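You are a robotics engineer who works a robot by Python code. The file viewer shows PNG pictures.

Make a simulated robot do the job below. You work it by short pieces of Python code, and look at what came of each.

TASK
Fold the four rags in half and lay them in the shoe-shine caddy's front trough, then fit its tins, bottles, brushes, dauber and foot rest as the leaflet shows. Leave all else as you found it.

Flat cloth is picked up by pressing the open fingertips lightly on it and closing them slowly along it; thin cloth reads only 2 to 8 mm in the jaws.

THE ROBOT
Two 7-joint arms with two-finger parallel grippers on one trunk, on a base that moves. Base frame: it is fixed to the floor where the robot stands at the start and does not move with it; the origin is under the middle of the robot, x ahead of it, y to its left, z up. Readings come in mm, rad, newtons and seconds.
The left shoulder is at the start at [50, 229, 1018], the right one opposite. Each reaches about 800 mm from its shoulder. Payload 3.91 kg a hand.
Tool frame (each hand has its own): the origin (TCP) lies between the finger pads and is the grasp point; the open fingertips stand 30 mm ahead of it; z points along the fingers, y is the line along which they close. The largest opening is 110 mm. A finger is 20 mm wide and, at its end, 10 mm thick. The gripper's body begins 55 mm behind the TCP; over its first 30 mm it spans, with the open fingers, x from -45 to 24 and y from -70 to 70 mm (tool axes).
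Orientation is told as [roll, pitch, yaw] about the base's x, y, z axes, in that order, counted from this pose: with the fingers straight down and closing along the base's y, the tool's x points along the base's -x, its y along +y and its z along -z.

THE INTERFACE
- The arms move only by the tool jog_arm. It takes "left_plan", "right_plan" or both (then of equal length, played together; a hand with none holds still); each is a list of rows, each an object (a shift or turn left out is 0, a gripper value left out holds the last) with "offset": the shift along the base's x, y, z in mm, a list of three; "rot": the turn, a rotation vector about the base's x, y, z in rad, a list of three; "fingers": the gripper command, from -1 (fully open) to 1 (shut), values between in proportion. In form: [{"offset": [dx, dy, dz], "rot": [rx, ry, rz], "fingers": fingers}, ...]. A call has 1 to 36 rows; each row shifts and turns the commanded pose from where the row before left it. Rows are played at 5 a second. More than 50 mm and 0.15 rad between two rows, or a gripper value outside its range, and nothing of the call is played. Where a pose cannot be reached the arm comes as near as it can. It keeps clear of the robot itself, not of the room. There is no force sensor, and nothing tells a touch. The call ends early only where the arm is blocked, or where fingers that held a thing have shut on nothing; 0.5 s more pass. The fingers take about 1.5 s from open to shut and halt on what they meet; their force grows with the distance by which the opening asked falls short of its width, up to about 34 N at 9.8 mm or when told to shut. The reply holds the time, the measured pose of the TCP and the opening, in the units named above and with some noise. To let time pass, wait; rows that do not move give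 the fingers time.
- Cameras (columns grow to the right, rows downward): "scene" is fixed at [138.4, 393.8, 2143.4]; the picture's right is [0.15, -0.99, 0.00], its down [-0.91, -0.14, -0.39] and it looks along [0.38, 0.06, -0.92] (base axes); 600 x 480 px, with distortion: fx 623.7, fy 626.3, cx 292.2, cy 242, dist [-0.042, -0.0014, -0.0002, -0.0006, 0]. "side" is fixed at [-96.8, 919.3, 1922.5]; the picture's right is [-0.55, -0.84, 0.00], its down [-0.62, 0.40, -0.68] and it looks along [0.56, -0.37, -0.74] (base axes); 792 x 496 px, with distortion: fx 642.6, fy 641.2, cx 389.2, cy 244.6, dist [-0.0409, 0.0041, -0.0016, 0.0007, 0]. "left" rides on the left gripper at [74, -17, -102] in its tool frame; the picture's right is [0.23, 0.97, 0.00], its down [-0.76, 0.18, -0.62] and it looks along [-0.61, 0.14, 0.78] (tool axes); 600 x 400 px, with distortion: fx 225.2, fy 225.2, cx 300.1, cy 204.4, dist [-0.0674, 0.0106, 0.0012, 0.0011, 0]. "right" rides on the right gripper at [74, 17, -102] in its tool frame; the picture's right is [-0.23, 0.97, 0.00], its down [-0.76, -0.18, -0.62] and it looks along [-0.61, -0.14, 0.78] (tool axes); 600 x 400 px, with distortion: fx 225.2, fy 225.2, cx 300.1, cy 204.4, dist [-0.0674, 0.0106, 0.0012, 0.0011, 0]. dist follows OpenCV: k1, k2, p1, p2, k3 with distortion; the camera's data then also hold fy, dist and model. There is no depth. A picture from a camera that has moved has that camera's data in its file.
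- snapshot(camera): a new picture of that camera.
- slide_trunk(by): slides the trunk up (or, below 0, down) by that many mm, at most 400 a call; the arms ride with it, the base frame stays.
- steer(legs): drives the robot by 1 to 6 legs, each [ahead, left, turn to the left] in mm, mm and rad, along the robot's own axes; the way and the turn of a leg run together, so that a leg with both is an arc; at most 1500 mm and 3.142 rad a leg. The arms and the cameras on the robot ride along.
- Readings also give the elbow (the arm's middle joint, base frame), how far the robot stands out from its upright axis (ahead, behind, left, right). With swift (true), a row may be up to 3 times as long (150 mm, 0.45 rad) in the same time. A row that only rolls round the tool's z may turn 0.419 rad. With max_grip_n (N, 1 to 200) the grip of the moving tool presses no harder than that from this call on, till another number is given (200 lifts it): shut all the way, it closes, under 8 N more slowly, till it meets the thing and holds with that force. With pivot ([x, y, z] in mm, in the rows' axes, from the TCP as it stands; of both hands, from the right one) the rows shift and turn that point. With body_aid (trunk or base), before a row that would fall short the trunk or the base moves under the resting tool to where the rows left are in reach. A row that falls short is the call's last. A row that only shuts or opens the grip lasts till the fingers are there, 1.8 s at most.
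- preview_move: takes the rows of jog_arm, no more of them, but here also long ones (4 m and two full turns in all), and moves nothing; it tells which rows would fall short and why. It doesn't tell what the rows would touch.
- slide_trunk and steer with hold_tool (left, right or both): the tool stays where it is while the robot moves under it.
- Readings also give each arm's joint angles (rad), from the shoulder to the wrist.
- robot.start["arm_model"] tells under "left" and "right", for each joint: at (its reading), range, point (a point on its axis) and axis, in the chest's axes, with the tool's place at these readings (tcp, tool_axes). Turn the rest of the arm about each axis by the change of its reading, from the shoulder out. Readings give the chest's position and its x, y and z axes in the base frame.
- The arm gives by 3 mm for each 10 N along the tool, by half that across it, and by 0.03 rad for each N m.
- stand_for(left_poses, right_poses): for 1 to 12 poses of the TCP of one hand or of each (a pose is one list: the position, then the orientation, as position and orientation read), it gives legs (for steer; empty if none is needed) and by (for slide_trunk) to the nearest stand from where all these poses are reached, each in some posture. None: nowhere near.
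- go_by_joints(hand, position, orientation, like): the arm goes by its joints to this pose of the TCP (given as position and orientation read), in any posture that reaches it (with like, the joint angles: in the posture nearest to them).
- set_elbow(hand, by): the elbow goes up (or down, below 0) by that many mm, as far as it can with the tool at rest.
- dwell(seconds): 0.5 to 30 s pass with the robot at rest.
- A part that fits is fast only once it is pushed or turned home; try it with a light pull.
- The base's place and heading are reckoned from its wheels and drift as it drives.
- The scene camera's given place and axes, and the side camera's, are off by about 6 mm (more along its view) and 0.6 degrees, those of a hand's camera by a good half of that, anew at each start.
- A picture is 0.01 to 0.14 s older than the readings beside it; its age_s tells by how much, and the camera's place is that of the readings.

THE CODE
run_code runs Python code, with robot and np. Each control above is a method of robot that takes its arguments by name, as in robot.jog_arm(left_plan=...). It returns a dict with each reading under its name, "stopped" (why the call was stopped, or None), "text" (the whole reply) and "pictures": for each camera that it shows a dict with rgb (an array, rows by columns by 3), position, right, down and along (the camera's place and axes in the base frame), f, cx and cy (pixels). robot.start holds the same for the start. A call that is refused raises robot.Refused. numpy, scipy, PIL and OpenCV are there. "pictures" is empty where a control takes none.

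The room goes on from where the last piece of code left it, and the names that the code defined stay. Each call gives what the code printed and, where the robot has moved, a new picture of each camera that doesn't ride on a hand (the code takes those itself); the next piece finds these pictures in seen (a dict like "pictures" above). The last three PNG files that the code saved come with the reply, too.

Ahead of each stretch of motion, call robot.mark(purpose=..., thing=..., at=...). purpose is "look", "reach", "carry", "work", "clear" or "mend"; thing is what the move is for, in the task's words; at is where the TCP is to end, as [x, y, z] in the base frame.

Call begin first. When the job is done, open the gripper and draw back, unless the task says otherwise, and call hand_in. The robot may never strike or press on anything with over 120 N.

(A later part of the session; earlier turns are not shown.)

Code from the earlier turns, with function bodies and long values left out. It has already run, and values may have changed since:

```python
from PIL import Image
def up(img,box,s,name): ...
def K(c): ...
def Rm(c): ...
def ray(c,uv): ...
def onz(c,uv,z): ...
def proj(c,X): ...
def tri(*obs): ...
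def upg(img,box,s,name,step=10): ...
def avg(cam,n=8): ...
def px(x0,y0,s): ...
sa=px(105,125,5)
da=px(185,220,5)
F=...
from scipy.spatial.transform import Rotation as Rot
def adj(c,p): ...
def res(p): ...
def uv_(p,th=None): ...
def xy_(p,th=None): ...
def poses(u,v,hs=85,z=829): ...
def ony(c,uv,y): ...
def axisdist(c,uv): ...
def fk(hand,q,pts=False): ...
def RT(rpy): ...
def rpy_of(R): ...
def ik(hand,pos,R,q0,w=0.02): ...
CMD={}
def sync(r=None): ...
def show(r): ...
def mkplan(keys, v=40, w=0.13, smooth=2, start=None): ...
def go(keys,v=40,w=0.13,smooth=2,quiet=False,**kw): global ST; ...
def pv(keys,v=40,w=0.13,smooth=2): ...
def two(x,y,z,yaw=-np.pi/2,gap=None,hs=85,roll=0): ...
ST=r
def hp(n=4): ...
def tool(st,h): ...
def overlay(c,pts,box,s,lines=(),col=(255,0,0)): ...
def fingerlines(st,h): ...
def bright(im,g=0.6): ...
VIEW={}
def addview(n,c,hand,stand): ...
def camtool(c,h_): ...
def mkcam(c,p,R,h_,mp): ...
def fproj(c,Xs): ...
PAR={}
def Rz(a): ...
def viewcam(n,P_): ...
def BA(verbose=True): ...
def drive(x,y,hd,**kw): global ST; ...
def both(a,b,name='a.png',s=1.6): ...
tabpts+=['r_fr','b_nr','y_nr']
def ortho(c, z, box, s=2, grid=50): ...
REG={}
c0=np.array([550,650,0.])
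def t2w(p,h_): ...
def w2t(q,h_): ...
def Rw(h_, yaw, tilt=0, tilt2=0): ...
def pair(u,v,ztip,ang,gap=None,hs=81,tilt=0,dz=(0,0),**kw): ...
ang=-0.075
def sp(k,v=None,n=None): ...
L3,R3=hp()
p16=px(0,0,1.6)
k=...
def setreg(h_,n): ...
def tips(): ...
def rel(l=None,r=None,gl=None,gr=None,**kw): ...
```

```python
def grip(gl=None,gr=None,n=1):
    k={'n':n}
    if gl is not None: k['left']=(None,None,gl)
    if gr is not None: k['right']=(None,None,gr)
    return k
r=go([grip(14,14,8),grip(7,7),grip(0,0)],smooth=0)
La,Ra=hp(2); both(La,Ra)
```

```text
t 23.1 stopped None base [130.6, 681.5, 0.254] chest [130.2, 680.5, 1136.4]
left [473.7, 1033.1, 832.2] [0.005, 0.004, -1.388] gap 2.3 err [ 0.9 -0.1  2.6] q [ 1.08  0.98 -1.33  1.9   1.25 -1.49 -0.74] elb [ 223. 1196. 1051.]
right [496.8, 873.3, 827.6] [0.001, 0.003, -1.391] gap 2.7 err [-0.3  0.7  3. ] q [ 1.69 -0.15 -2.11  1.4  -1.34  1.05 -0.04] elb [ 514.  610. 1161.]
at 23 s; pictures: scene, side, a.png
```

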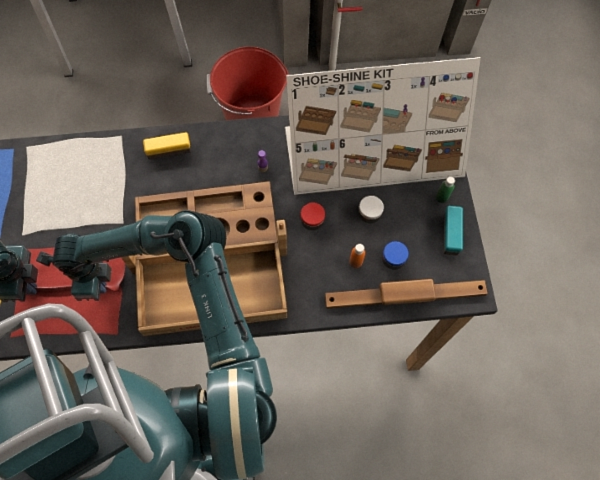

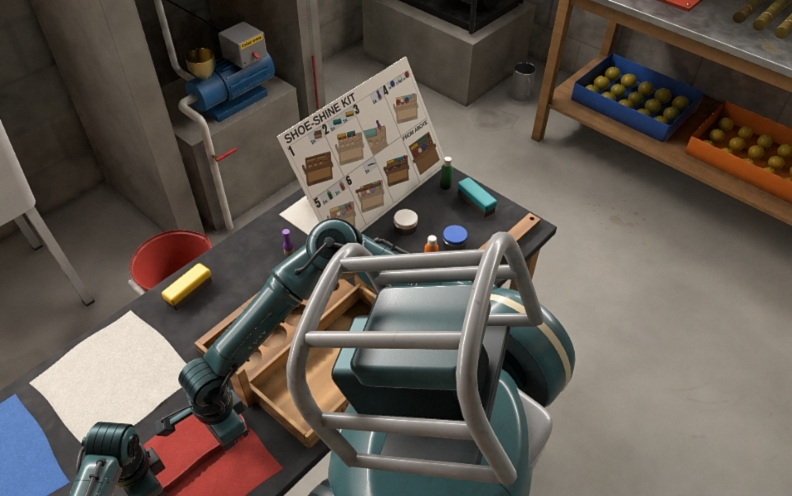

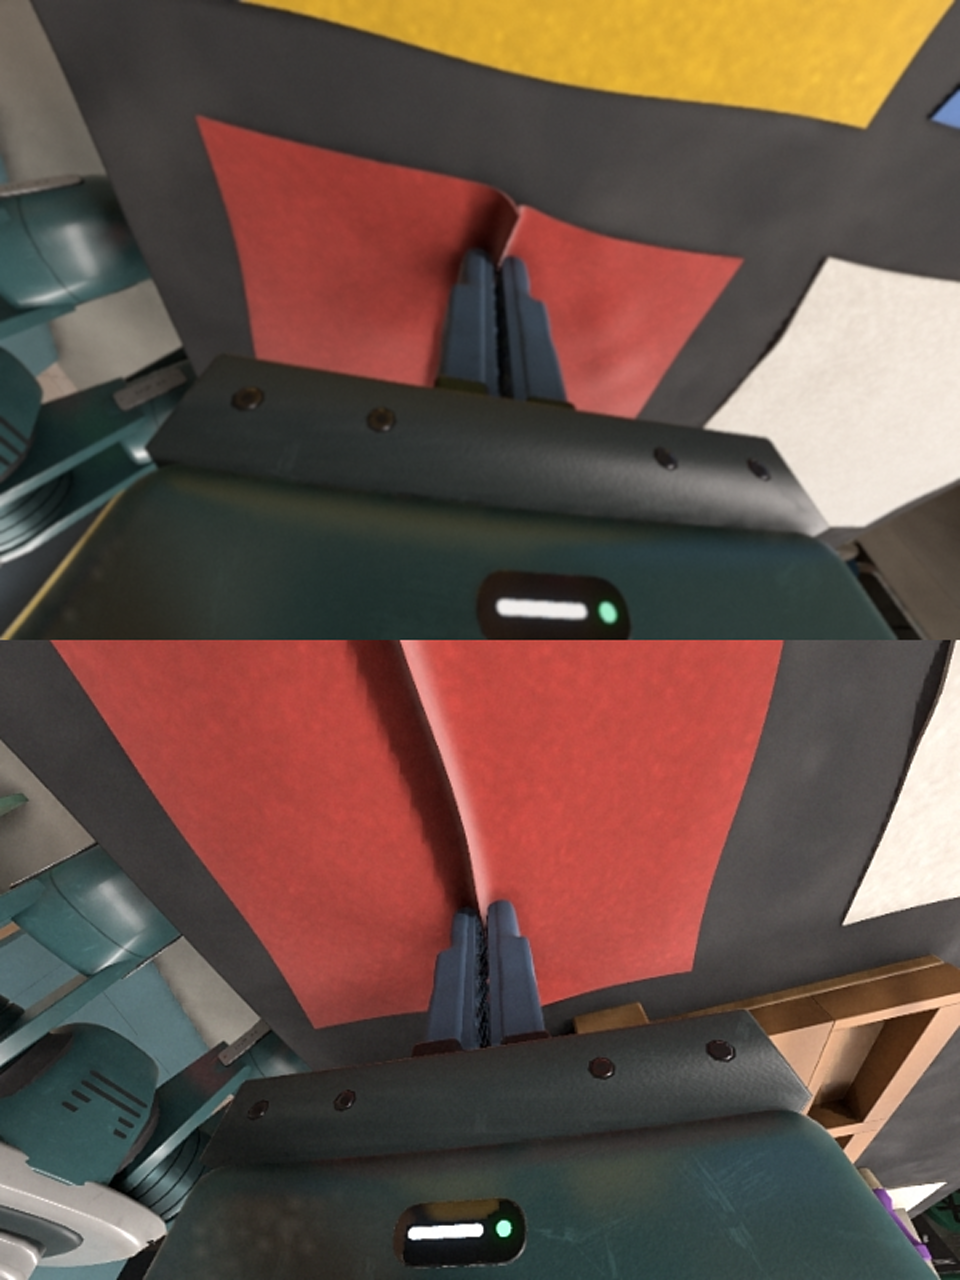

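```python
robot.mark(purpose='work',thing='red rag (lift by the midline to fold it in half)',at=[float(x) for x in pair(690,807,985,0)['left'][0]])
k=[sp(pair(705.8,807,830,ang),15),sp(pair(703,807,920,ang),30),sp(pair(685,807,985,-0.03),30)]
pv(k); r=go(k)
La,Ra=hp(2); both(La,Ra)
upg(robot.snapshot(camera='side')['pictures']['side']['rgb'],(40,310,320,496),4,'b.png')
```

```text
12 rows: every row is in reach
t 26.0 stopped None base [130.6, 681.5, 0.254] chest [130.7, 680.9, 1138.6]
left [449.1, 1027.3, 1018.1] [0.002, 0.002, -1.353] gap 2.3 err [-0.3 -0.4  0.2] q [ 1.43  1.03 -1.17  2.04  1.64 -1.86 -0.61] elb [ 225. 1208. 1122.]
right [479.7, 868.8, 1013.9] [-0.004, 0.002, -1.351] gap 2.3 err [-0.2  0.6  0.7] q [ 2.01 -0.04 -1.83  1.52 -1.1   1.34 -0.09] elb [ 501.  575. 1265.]
at 27 s; pictures: scene, side, a.png, b.png
```

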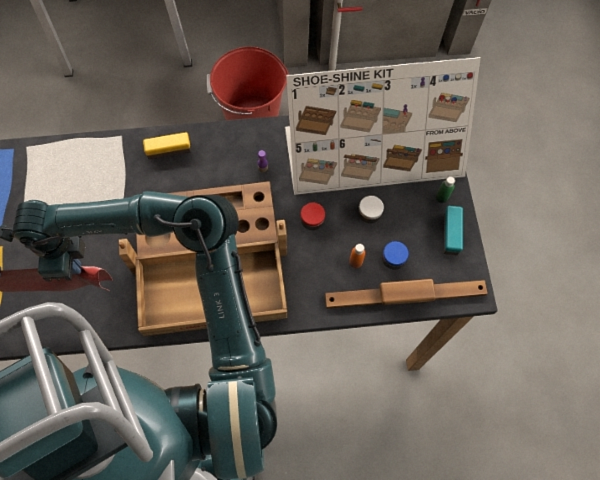

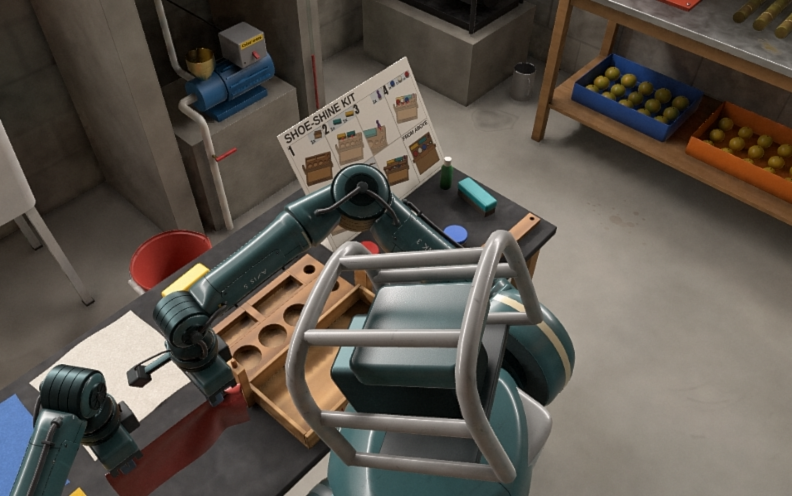

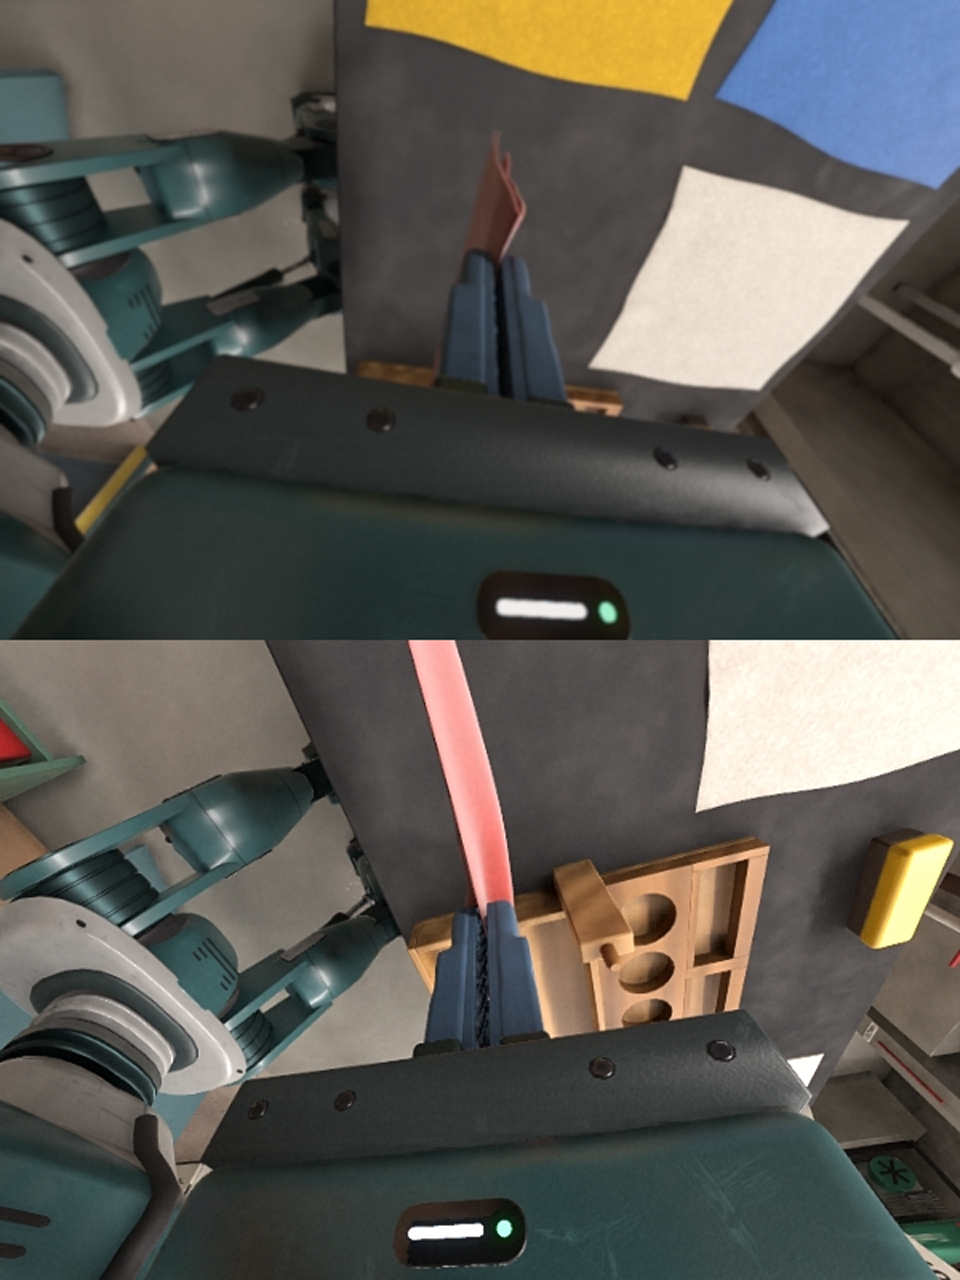

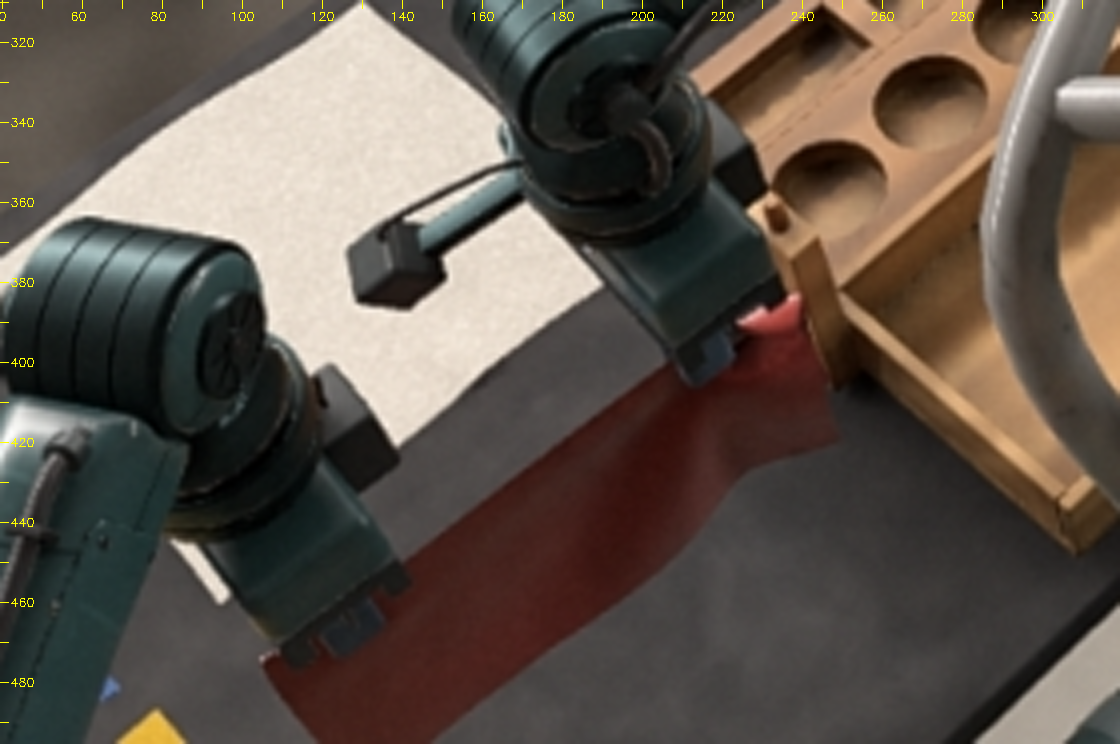

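```python
Sc,Dc=viewcam('S',PAR),viewcam('D',PAR)
q,e=tri((Sc,sa(848,626)),(Dc,da(876,397)));print(uv_(q),e)
for nm,q in dict(fl=sa(190,1010),fr=sa(888,917),dl2=sa(186,674),dr2=sa(846,593)).items(): print(nm,np.round(uv_(onz(Sc,q,845.6)),1))
CANG=0.030
def lay(vc,floor,hem=738,hs=81):
    P_=[(-5,128),(4,110),(38,83),(78,50),(102,27),(111,15)]
    return [sp(pair(hem-d,vc-d*CANG*1.0+2,floor+h_,CANG,hs=hs),20 if i else 30) for i,(d,h_) in enumerate(P_)]
robot.mark(purpose='carry',thing='red rag to the front trough',at=[float(x) for x in lay(482,806)[-1]['left'][0]])
k=[pair(688,520,985,CANG),sp(pair(735,484,975,CANG),30)]+lay(482,806)
pv(k)
```

```text
[749.7425963  329.54606551 807.6       ] [0.3, 0.3]
fl [587.8 626.2 845.6]
fr [599.6 324.8 845.6]
dl2 [741.4 626.2 845.6]
dr2 [751.2 329.5 845.6]
26 rows: every row is in reach
at 27 s; pictures: scene, side
```

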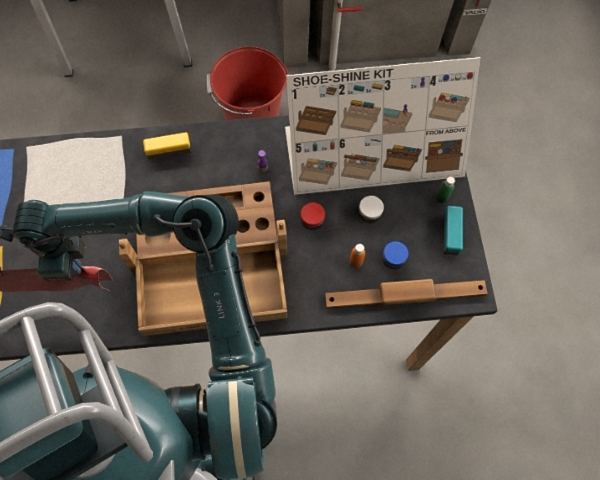

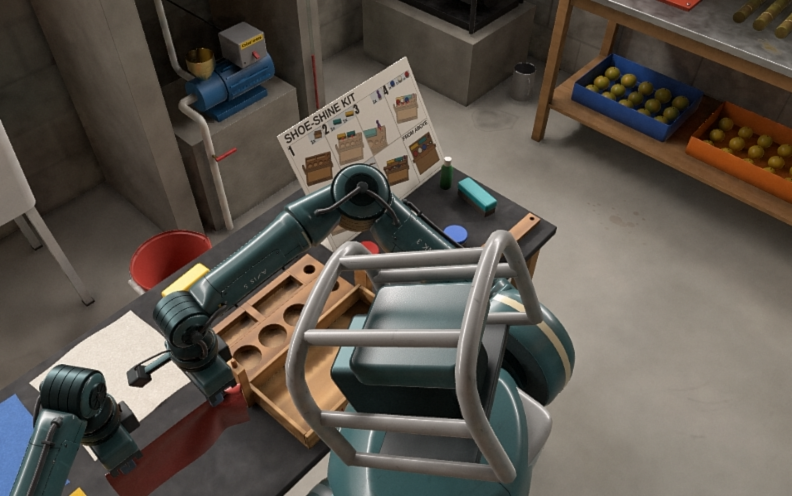

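```python
LY=lay(481,807,hem=736)
k=[pair(688,520,985,CANG),sp(pair(735,484,975,CANG),30)]+LY[:2]
r=go(k)
L4,R4=hp(2); both(L4,R4)
```

```text
t 30.7 stopped None base [130.6, 681.5, 0.254] chest [130.7, 680.7, 1139.5]
left [570.8, 723.1, 950.5] [0.003, -0.005, -1.293] gap 2.3 err [-0.3 -1.3  0.6] q [ 1.52  0.04 -1.5   1.43  1.51 -1.62 -0.17] elb [ 423.  986. 1125.]
right [610.7, 567.1, 945.5] [-0.004, 0.002, -1.288] gap 2.3 err [-0.3 -0.2  0.3] q [ 1.97  0.87 -2.09  1.9  -1.39  1.3  -0.66] elb [ 488.  304. 1213.]
at 31 s; pictures: scene, side, a.png
```

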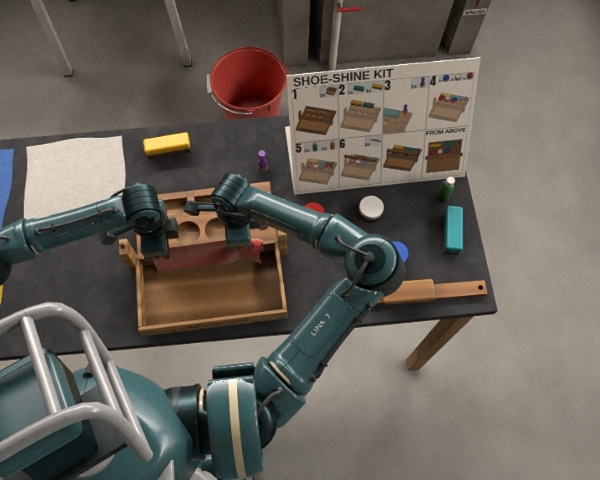

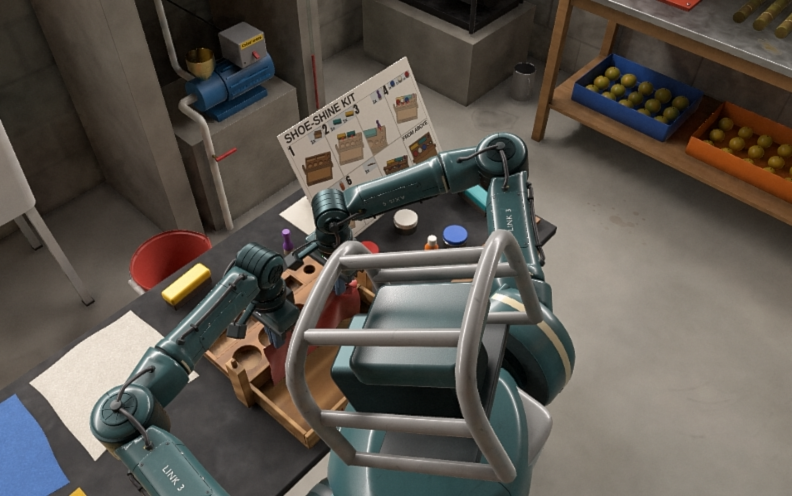

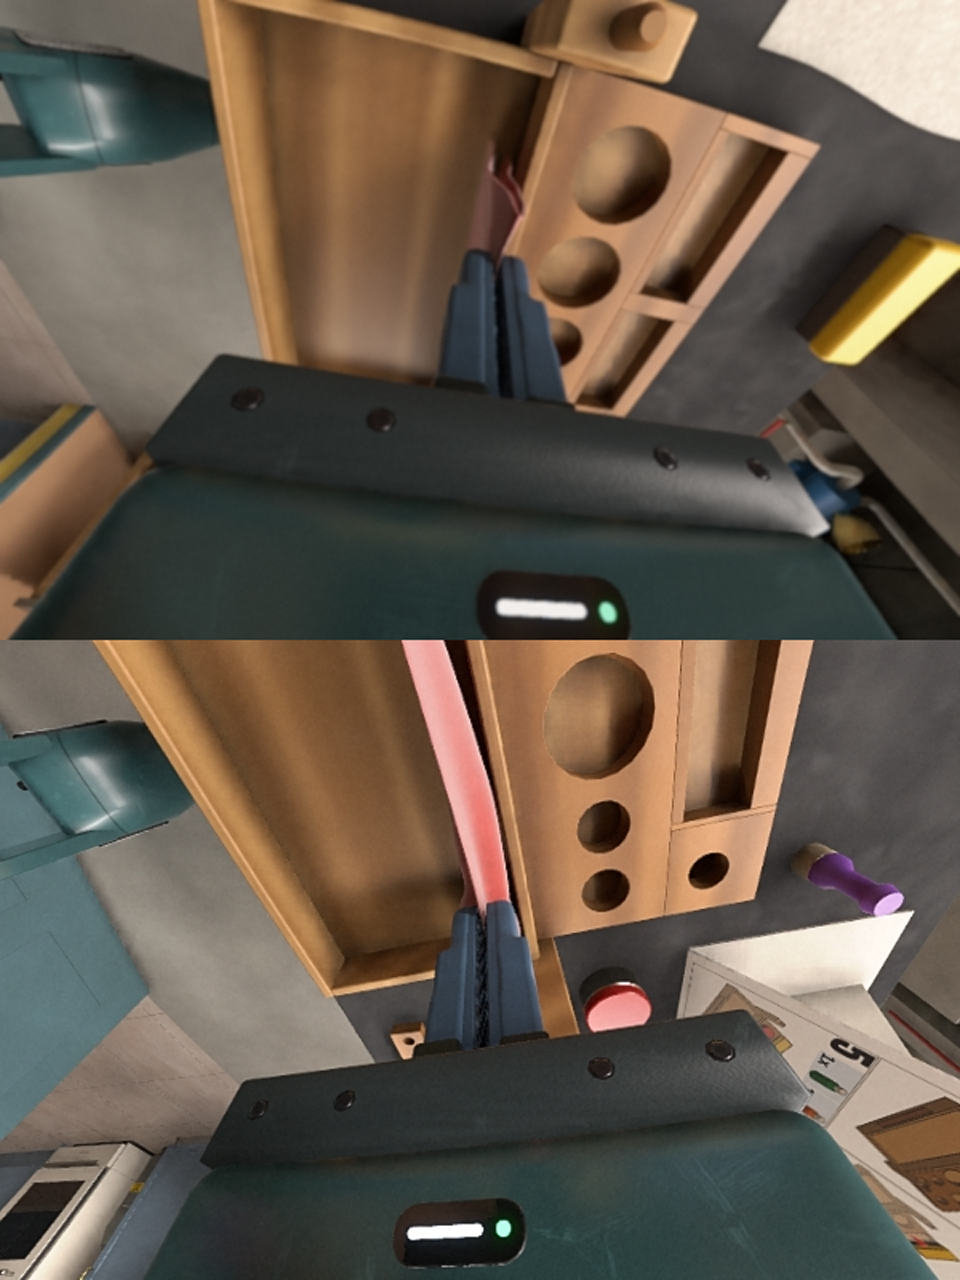

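```python
L4,R4=hp(6); ST4=ST
addview('L4',L4,'left',1);addview('R4',R4,'right',1)
for k,q in dict(h_t1=(622,174),h_t2=(578,271),cad_bl=(821,146),w_nr=(759,46)).items(): F[k]['L4']=p16(*q)
for k,q in dict(h_t3=(599,76),h_b1=(603,186),h_b2=(605,250),h_daub=(708,231),cad_br=(755,259),cad_fr=(331,356),daub=(888,263),fr_hl=(409,401)).items(): F[k]['R4']=p16(*q)
BA()
setreg('left','L4');setreg('right','R4');tips()
upg(robot.snapshot(camera='scene')['pictures']['scene']['rgb'],(120,190,300,340),5,'a.png')
```

```text
cost 72.30288593043976
camS [-2.6 -3.3  4.3] [-0.0059  0.0119 -0.0008]
camD [ 3.7 -4.3 -5.4] [-0.0002  0.008   0.0012]
mleft [-1.9 -2.9  2.6] [ 0.0068 -0.0015  0.0034]
mright [ 6.3 -0.5 -0.9] [ 0.0029 -0.0022 -0.0008]
armleft [-1.7  0.  -2. ] [-0.0022  0.0055 -0.0005]
armright [1.5 1.1 2.2] [-0.0011 -0.0026 -0.0034]
eL [ 0.6 -0.7  0.1] [-0.0017 -0.0008 -0.0001]
eR [-0.6  0.2  0.2] [-0.0005 -0.0009  0.0022]
eL1 [-0.1  0.6  0.3] [ 0.0005  0.0016 -0.0013]
eR1 [ 0.   0.4 -0.1] [ 0.0007 -0.      0.    ]
eL2 [-0.3  0.  -1.4] [ 0.0016  0.0002 -0.0036]
st1 [ 0.945 -0.154 -0.001] []
eR2 [-1.1  0.3  0.1] [-0.0004  0.0032 -0.001 ]
eL3 [-0.9  0.1 -0.6] [-0.0006  0.0007 -0.0006]
eR3 [ 0.6  0.7 -0.2] [ 0.0005 -0.0016 -0.0005]
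eL4 [-0.  -0.   0.6] [-0.001   0.0009  0.0076]
eR4 [ 2.1 -1.3  0.7] [-0.0009 -0.0018 -0.0025]
pad [9.4 0.8] []
scr [ 22.6 -63.9  25.4] [46.2567]
big []
left tip [730.6 560.3 919.2]
right tip [735.6 398.1 918.4]
at 31 s; pictures: a.png
```

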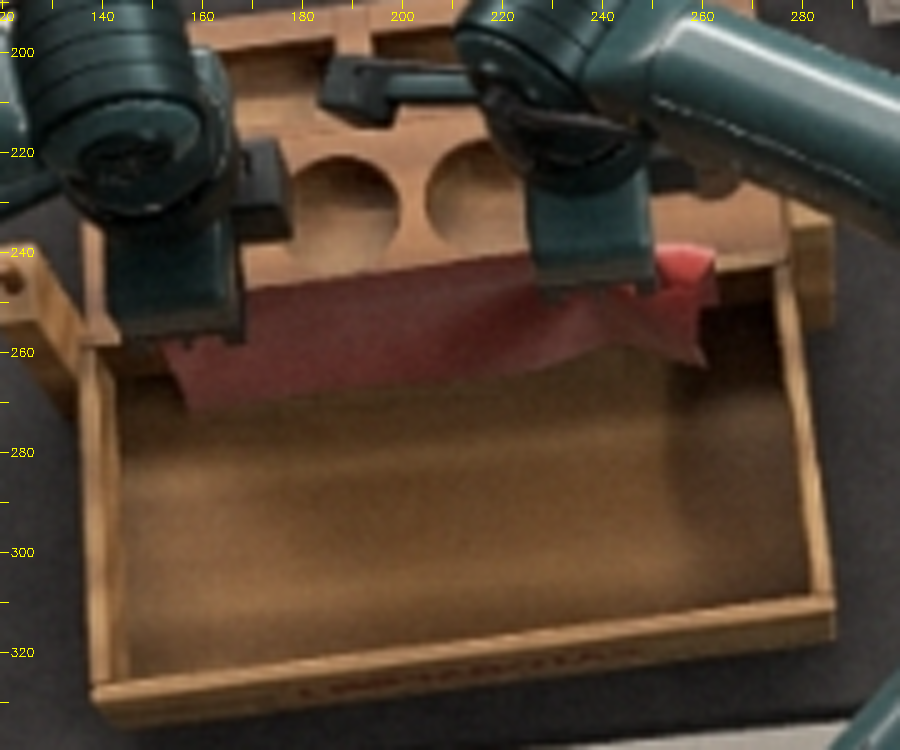

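```python
# keep the hands' spacing as gripped: use the registration that the grip was made with
setreg('left','L3');setreg('right','R3'); tips()
def lay2(vc,floor,hem=736,hs=81,P_=((40,88),(80,55),(103,30),(113,15))):
    return [sp(pair(hem-d,vc-d*CANG+2,floor+h_,CANG,hs=hs),18) for d,h_ in P_]
k=lay2(481,807)
r=go(k)
La,Ra=hp(2); both(La,Ra)
upg(robot.snapshot(camera='scene')['pictures']['scene']['rgb'],(120,190,300,340),5,'b.png')
```

```text
left tip [729.7 560.6 918. ]
right tip [734.6 400.3 917.5]
t 34.0 stopped None base [130.6, 681.5, 0.254] chest [130.6, 681.1, 1136.0]
left [465.5, 694.8, 855.2] [0.002, -0.011, -1.294] gap 2.3 err [ 0.4 -1.2  0.7] q [ 1.36  0.07 -1.67  1.77  1.34 -1.49  0.18] elb [ 415.  992. 1071.]
right [504.2, 538.5, 851.0] [0.002, 0.004, -1.293] gap 2.3 err [-1. -0.  1.] q [ 1.75  1.05 -2.15  2.28 -1.78  1.19 -0.35] elb [ 465.  262. 1155.]
at 34 s; pictures: scene, side, a.png, b.png
```

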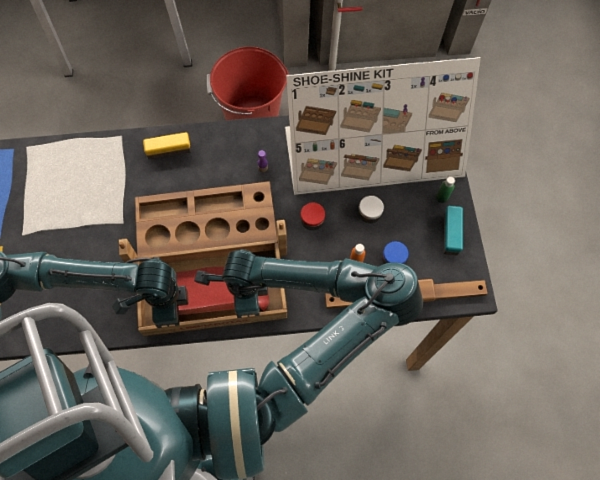

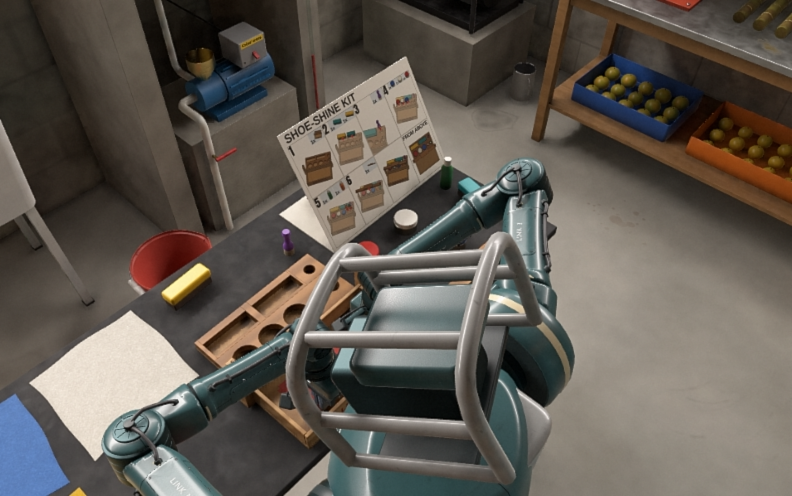

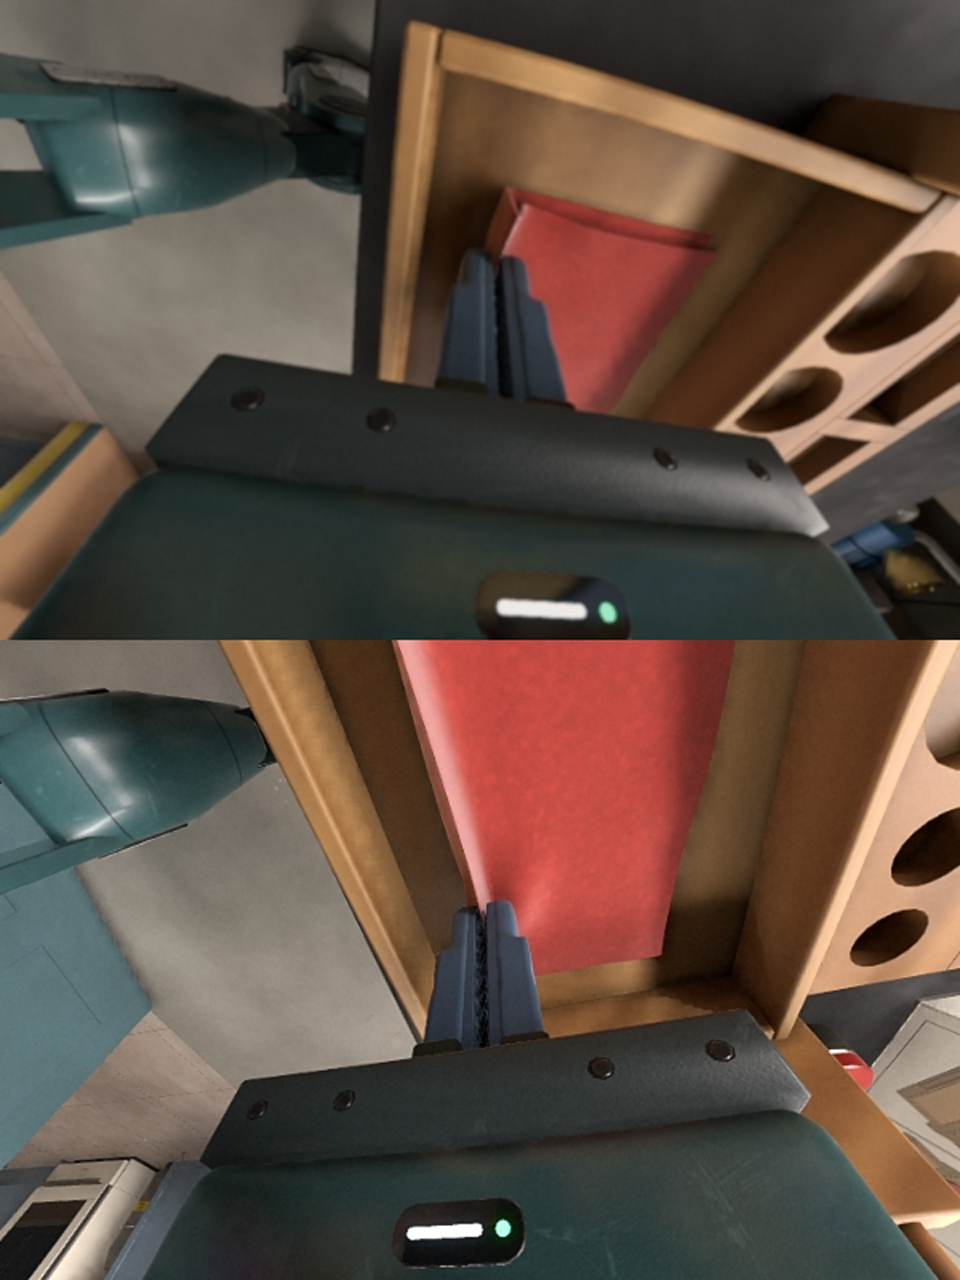

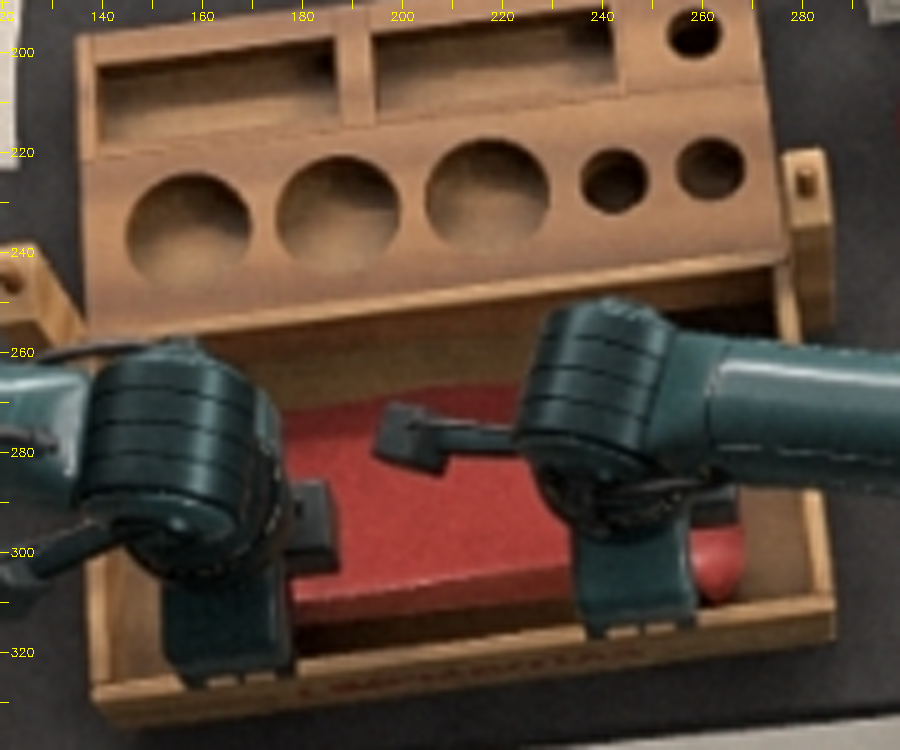

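```python
robot.mark(purpose='clear',thing='red rag',at=[float(x) for x in pair(640,485,930,CANG)['left'][0]])
k=[sp(pair(622,479.6,821,CANG,18),n=3),sp(pair(622,479.6,823,CANG,18),n=2),sp(pair(623,479.6,860,CANG,20),20),pair(640,485,930,CANG,50)]
r=go(k,smooth=1)
La,Ra=hp(2); both(La,Ra)
```

```text
t 37.3 stopped None base [130.6, 681.5, 0.254] chest [130.7, 680.9, 1135.9]
left [479.9, 705.8, 963.1] [0.003, -0.002, -1.292] gap 50.3 err [-0.4  0.4  0.6] q [ 1.53  0.08 -1.48  1.78  1.55 -1.66  0.15] elb [ 420.  999. 1125.]
right [519.8, 548.2, 958.5] [0.001, -0.004, -1.293] gap 50.3 err [-0.5  0.2  0.5] q [ 1.99  1.06 -1.99  2.27 -1.45  1.4  -0.43] elb [ 455.  259. 1197.]
at 37 s; pictures: scene, side, a.png
```

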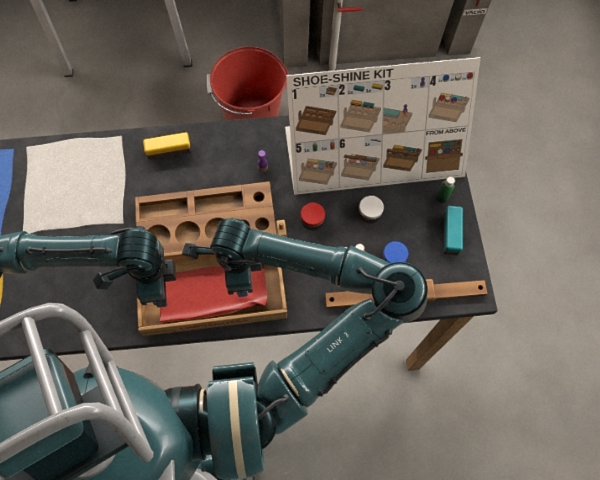

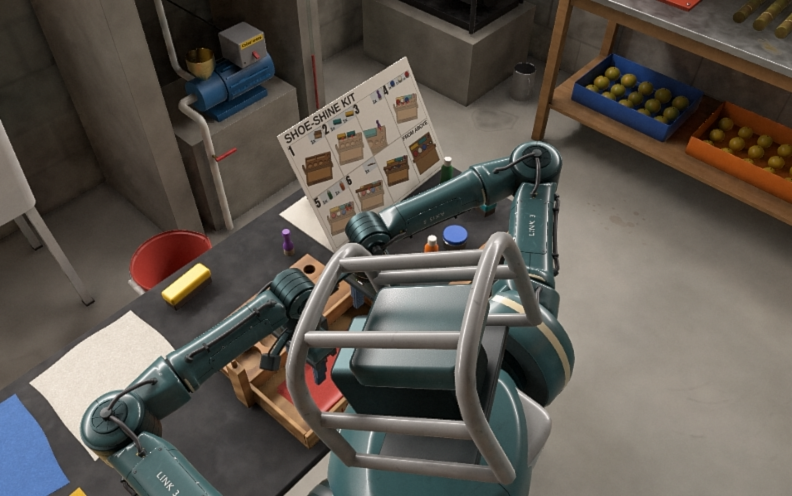

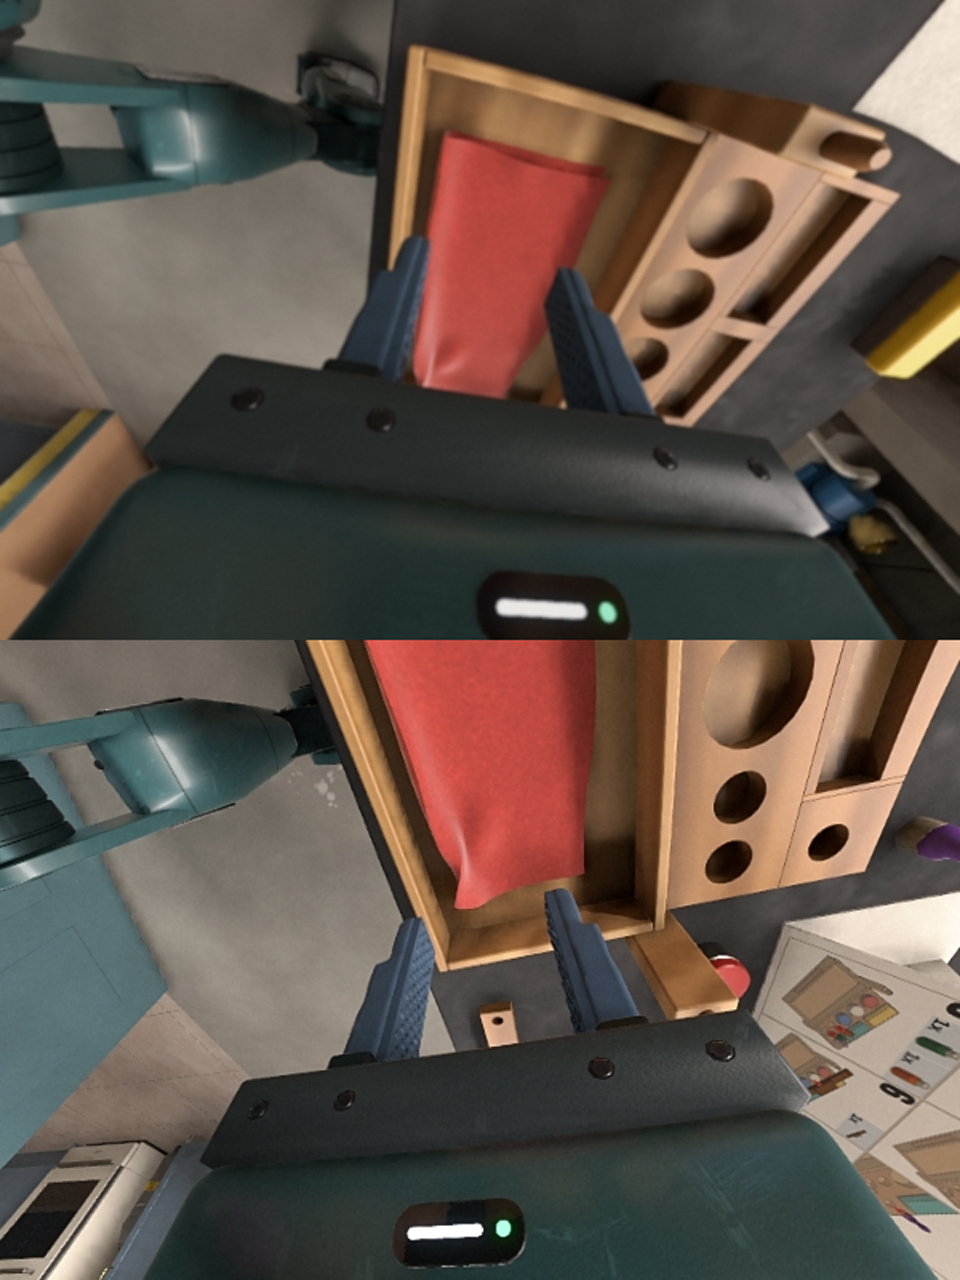

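```python
def hcam(c,h_):
    g=REG[h_];p,R=camtool(c,h_);e=PAR['arm'+h_];p=p+g['e'];R=Rot.from_rotvec(e[3:]).as_matrix()@R;s=g['s']
    return mkcam(c,Rz(s[2])@(p-c0)+c0+[s[0],s[1],0],Rz(s[2])@R,h_,PAR['m'+h_])
def fcam(n,k=4):
    c=dict(viewcam({'scene':'S','side':'D'}[n],PAR)); c['rgb']=avg(n,k)['rgb']; return c
L5,R5=hp(6); ST5=ST
setreg('left','L4');setreg('right','R4')
box=(575,770,300,660)
Image.fromarray(np.vstack([ortho(c,811,box,2.5) for c in (hcam(L5,'left'),hcam(R5,'right'),fcam('scene'))])).save('a.png')
up(R5['rgb'],(240,90,400,210),7,'b.png')
```

```text
at 37 s; pictures: a.png, b.png
```

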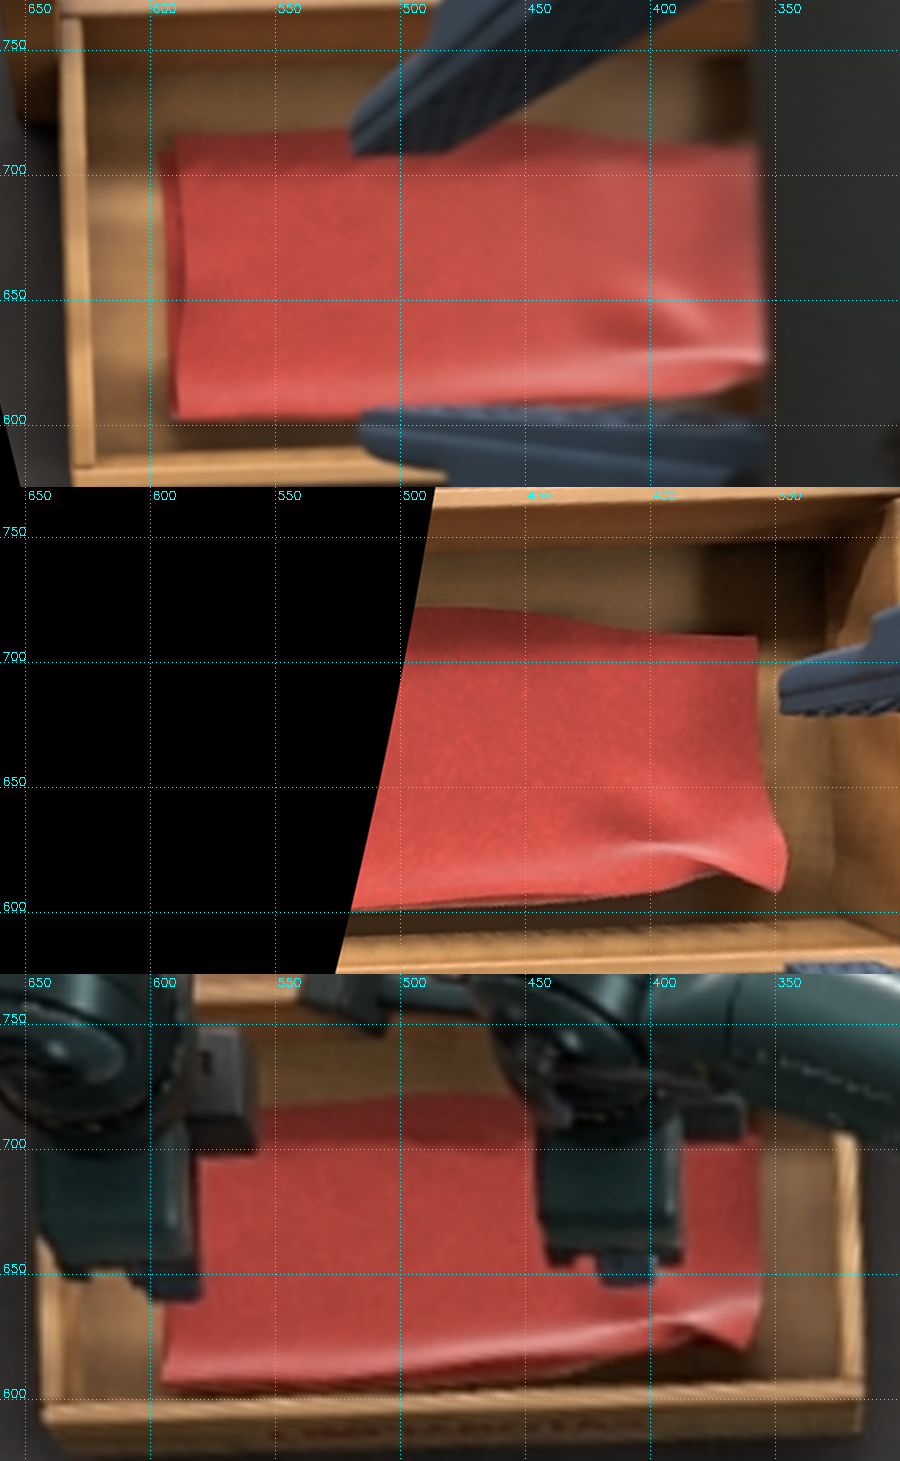

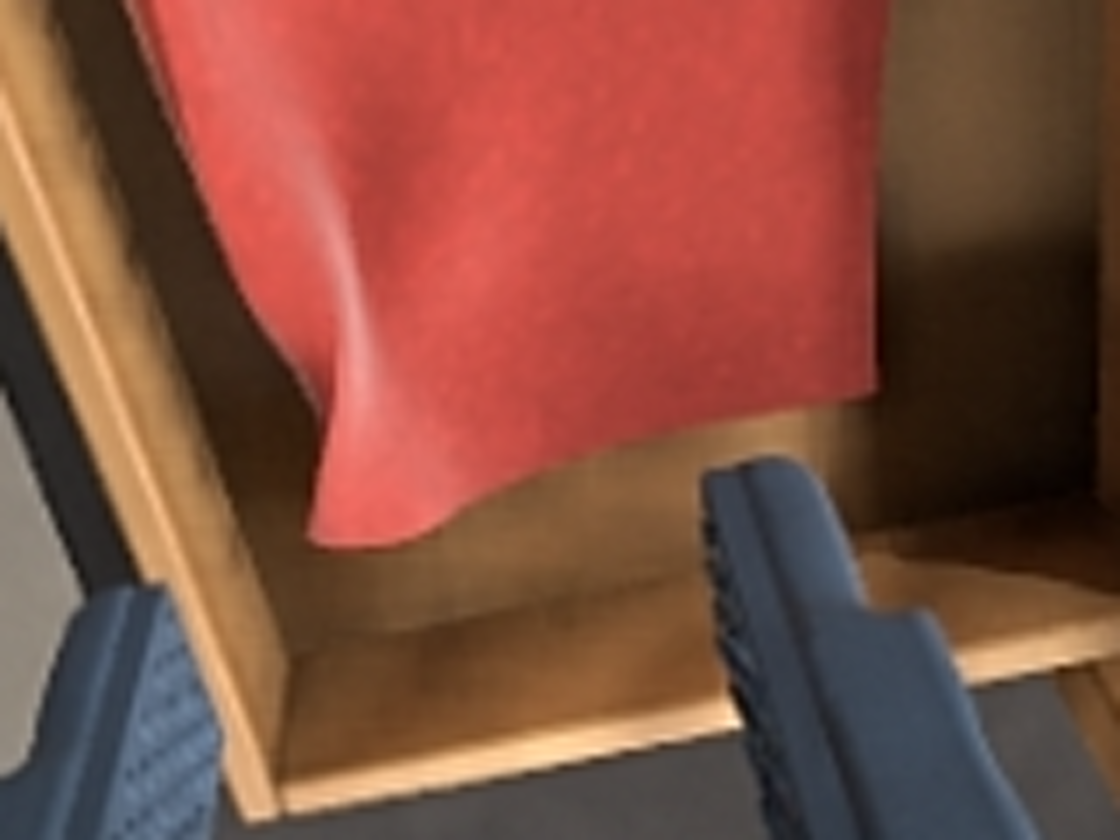

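```python
robot.mark(purpose='reach',thing='white rag',at=[float(x) for x in pair(975.5,799,799,0.024,hs=92)['left'][0]])
k=[pair(680,530,975,CANG,50,hs=84),pair(855.5,719,972,0.024,50,hs=92)]
pv(k+[pair(855.5,719,797,0.024,50,hs=92)])
r=go(k,v=45)
def driveuv(du,dv,dh=0):
    bx,by,bh=ST['robot x, y, heading']; d=xy_([du,dv]); return drive(bx+d[0],by+d[1],bh+dh)
r=driveuv(120,80)
L6,R6=hp(); ST6=ST
both(L6,R6)
```

```text
16 rows: every row is in reach
t 39.8 stopped None base [130.6, 681.5, 0.254] chest [130.7, 680.8, 1137.0]
left [627.3, 996.7, 1003.5] [0.002, 0.0, -1.297] gap 50.3 err [-0.7  0.5  0.2] q [ 1.58  0.52 -1.4   1.27  1.53 -1.74 -0.81] elb [ 356. 1118. 1144.]
right [672.2, 818.7, 999.1] [-0.002, 0.0, -1.295] gap 50.3 err [-0.3 -0.5 -0. ] q [ 1.79  0.04 -1.81  0.96 -1.25  1.51 -0.71] elb [ 529.  555. 1201.]
leg [120.42867544  79.35322382] 0.0
t 41.5 stopped None base [227.6, 789.5, 0.258] chest [227.8, 786.6, 1137.0]
left [723.8, 1102.8, 1002.9] [0.002, 0.0, -1.295] gap 50.3 err [0. 0. 0.] q [ 1.58  0.52 -1.4   1.27  1.53 -1.74 -0.8 ] elb [ 453. 1224. 1144.]
right [769.0, 925.6, 999.1] [-0.002, 0.0, -1.293] gap 50.3 err [0. 0. 0.] q [ 1.79  0.04 -1.81  0.96 -1.25  1.51 -0.71] elb [ 627.  661. 1201.]
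at 41 s; pictures: scene, side, a.png
```

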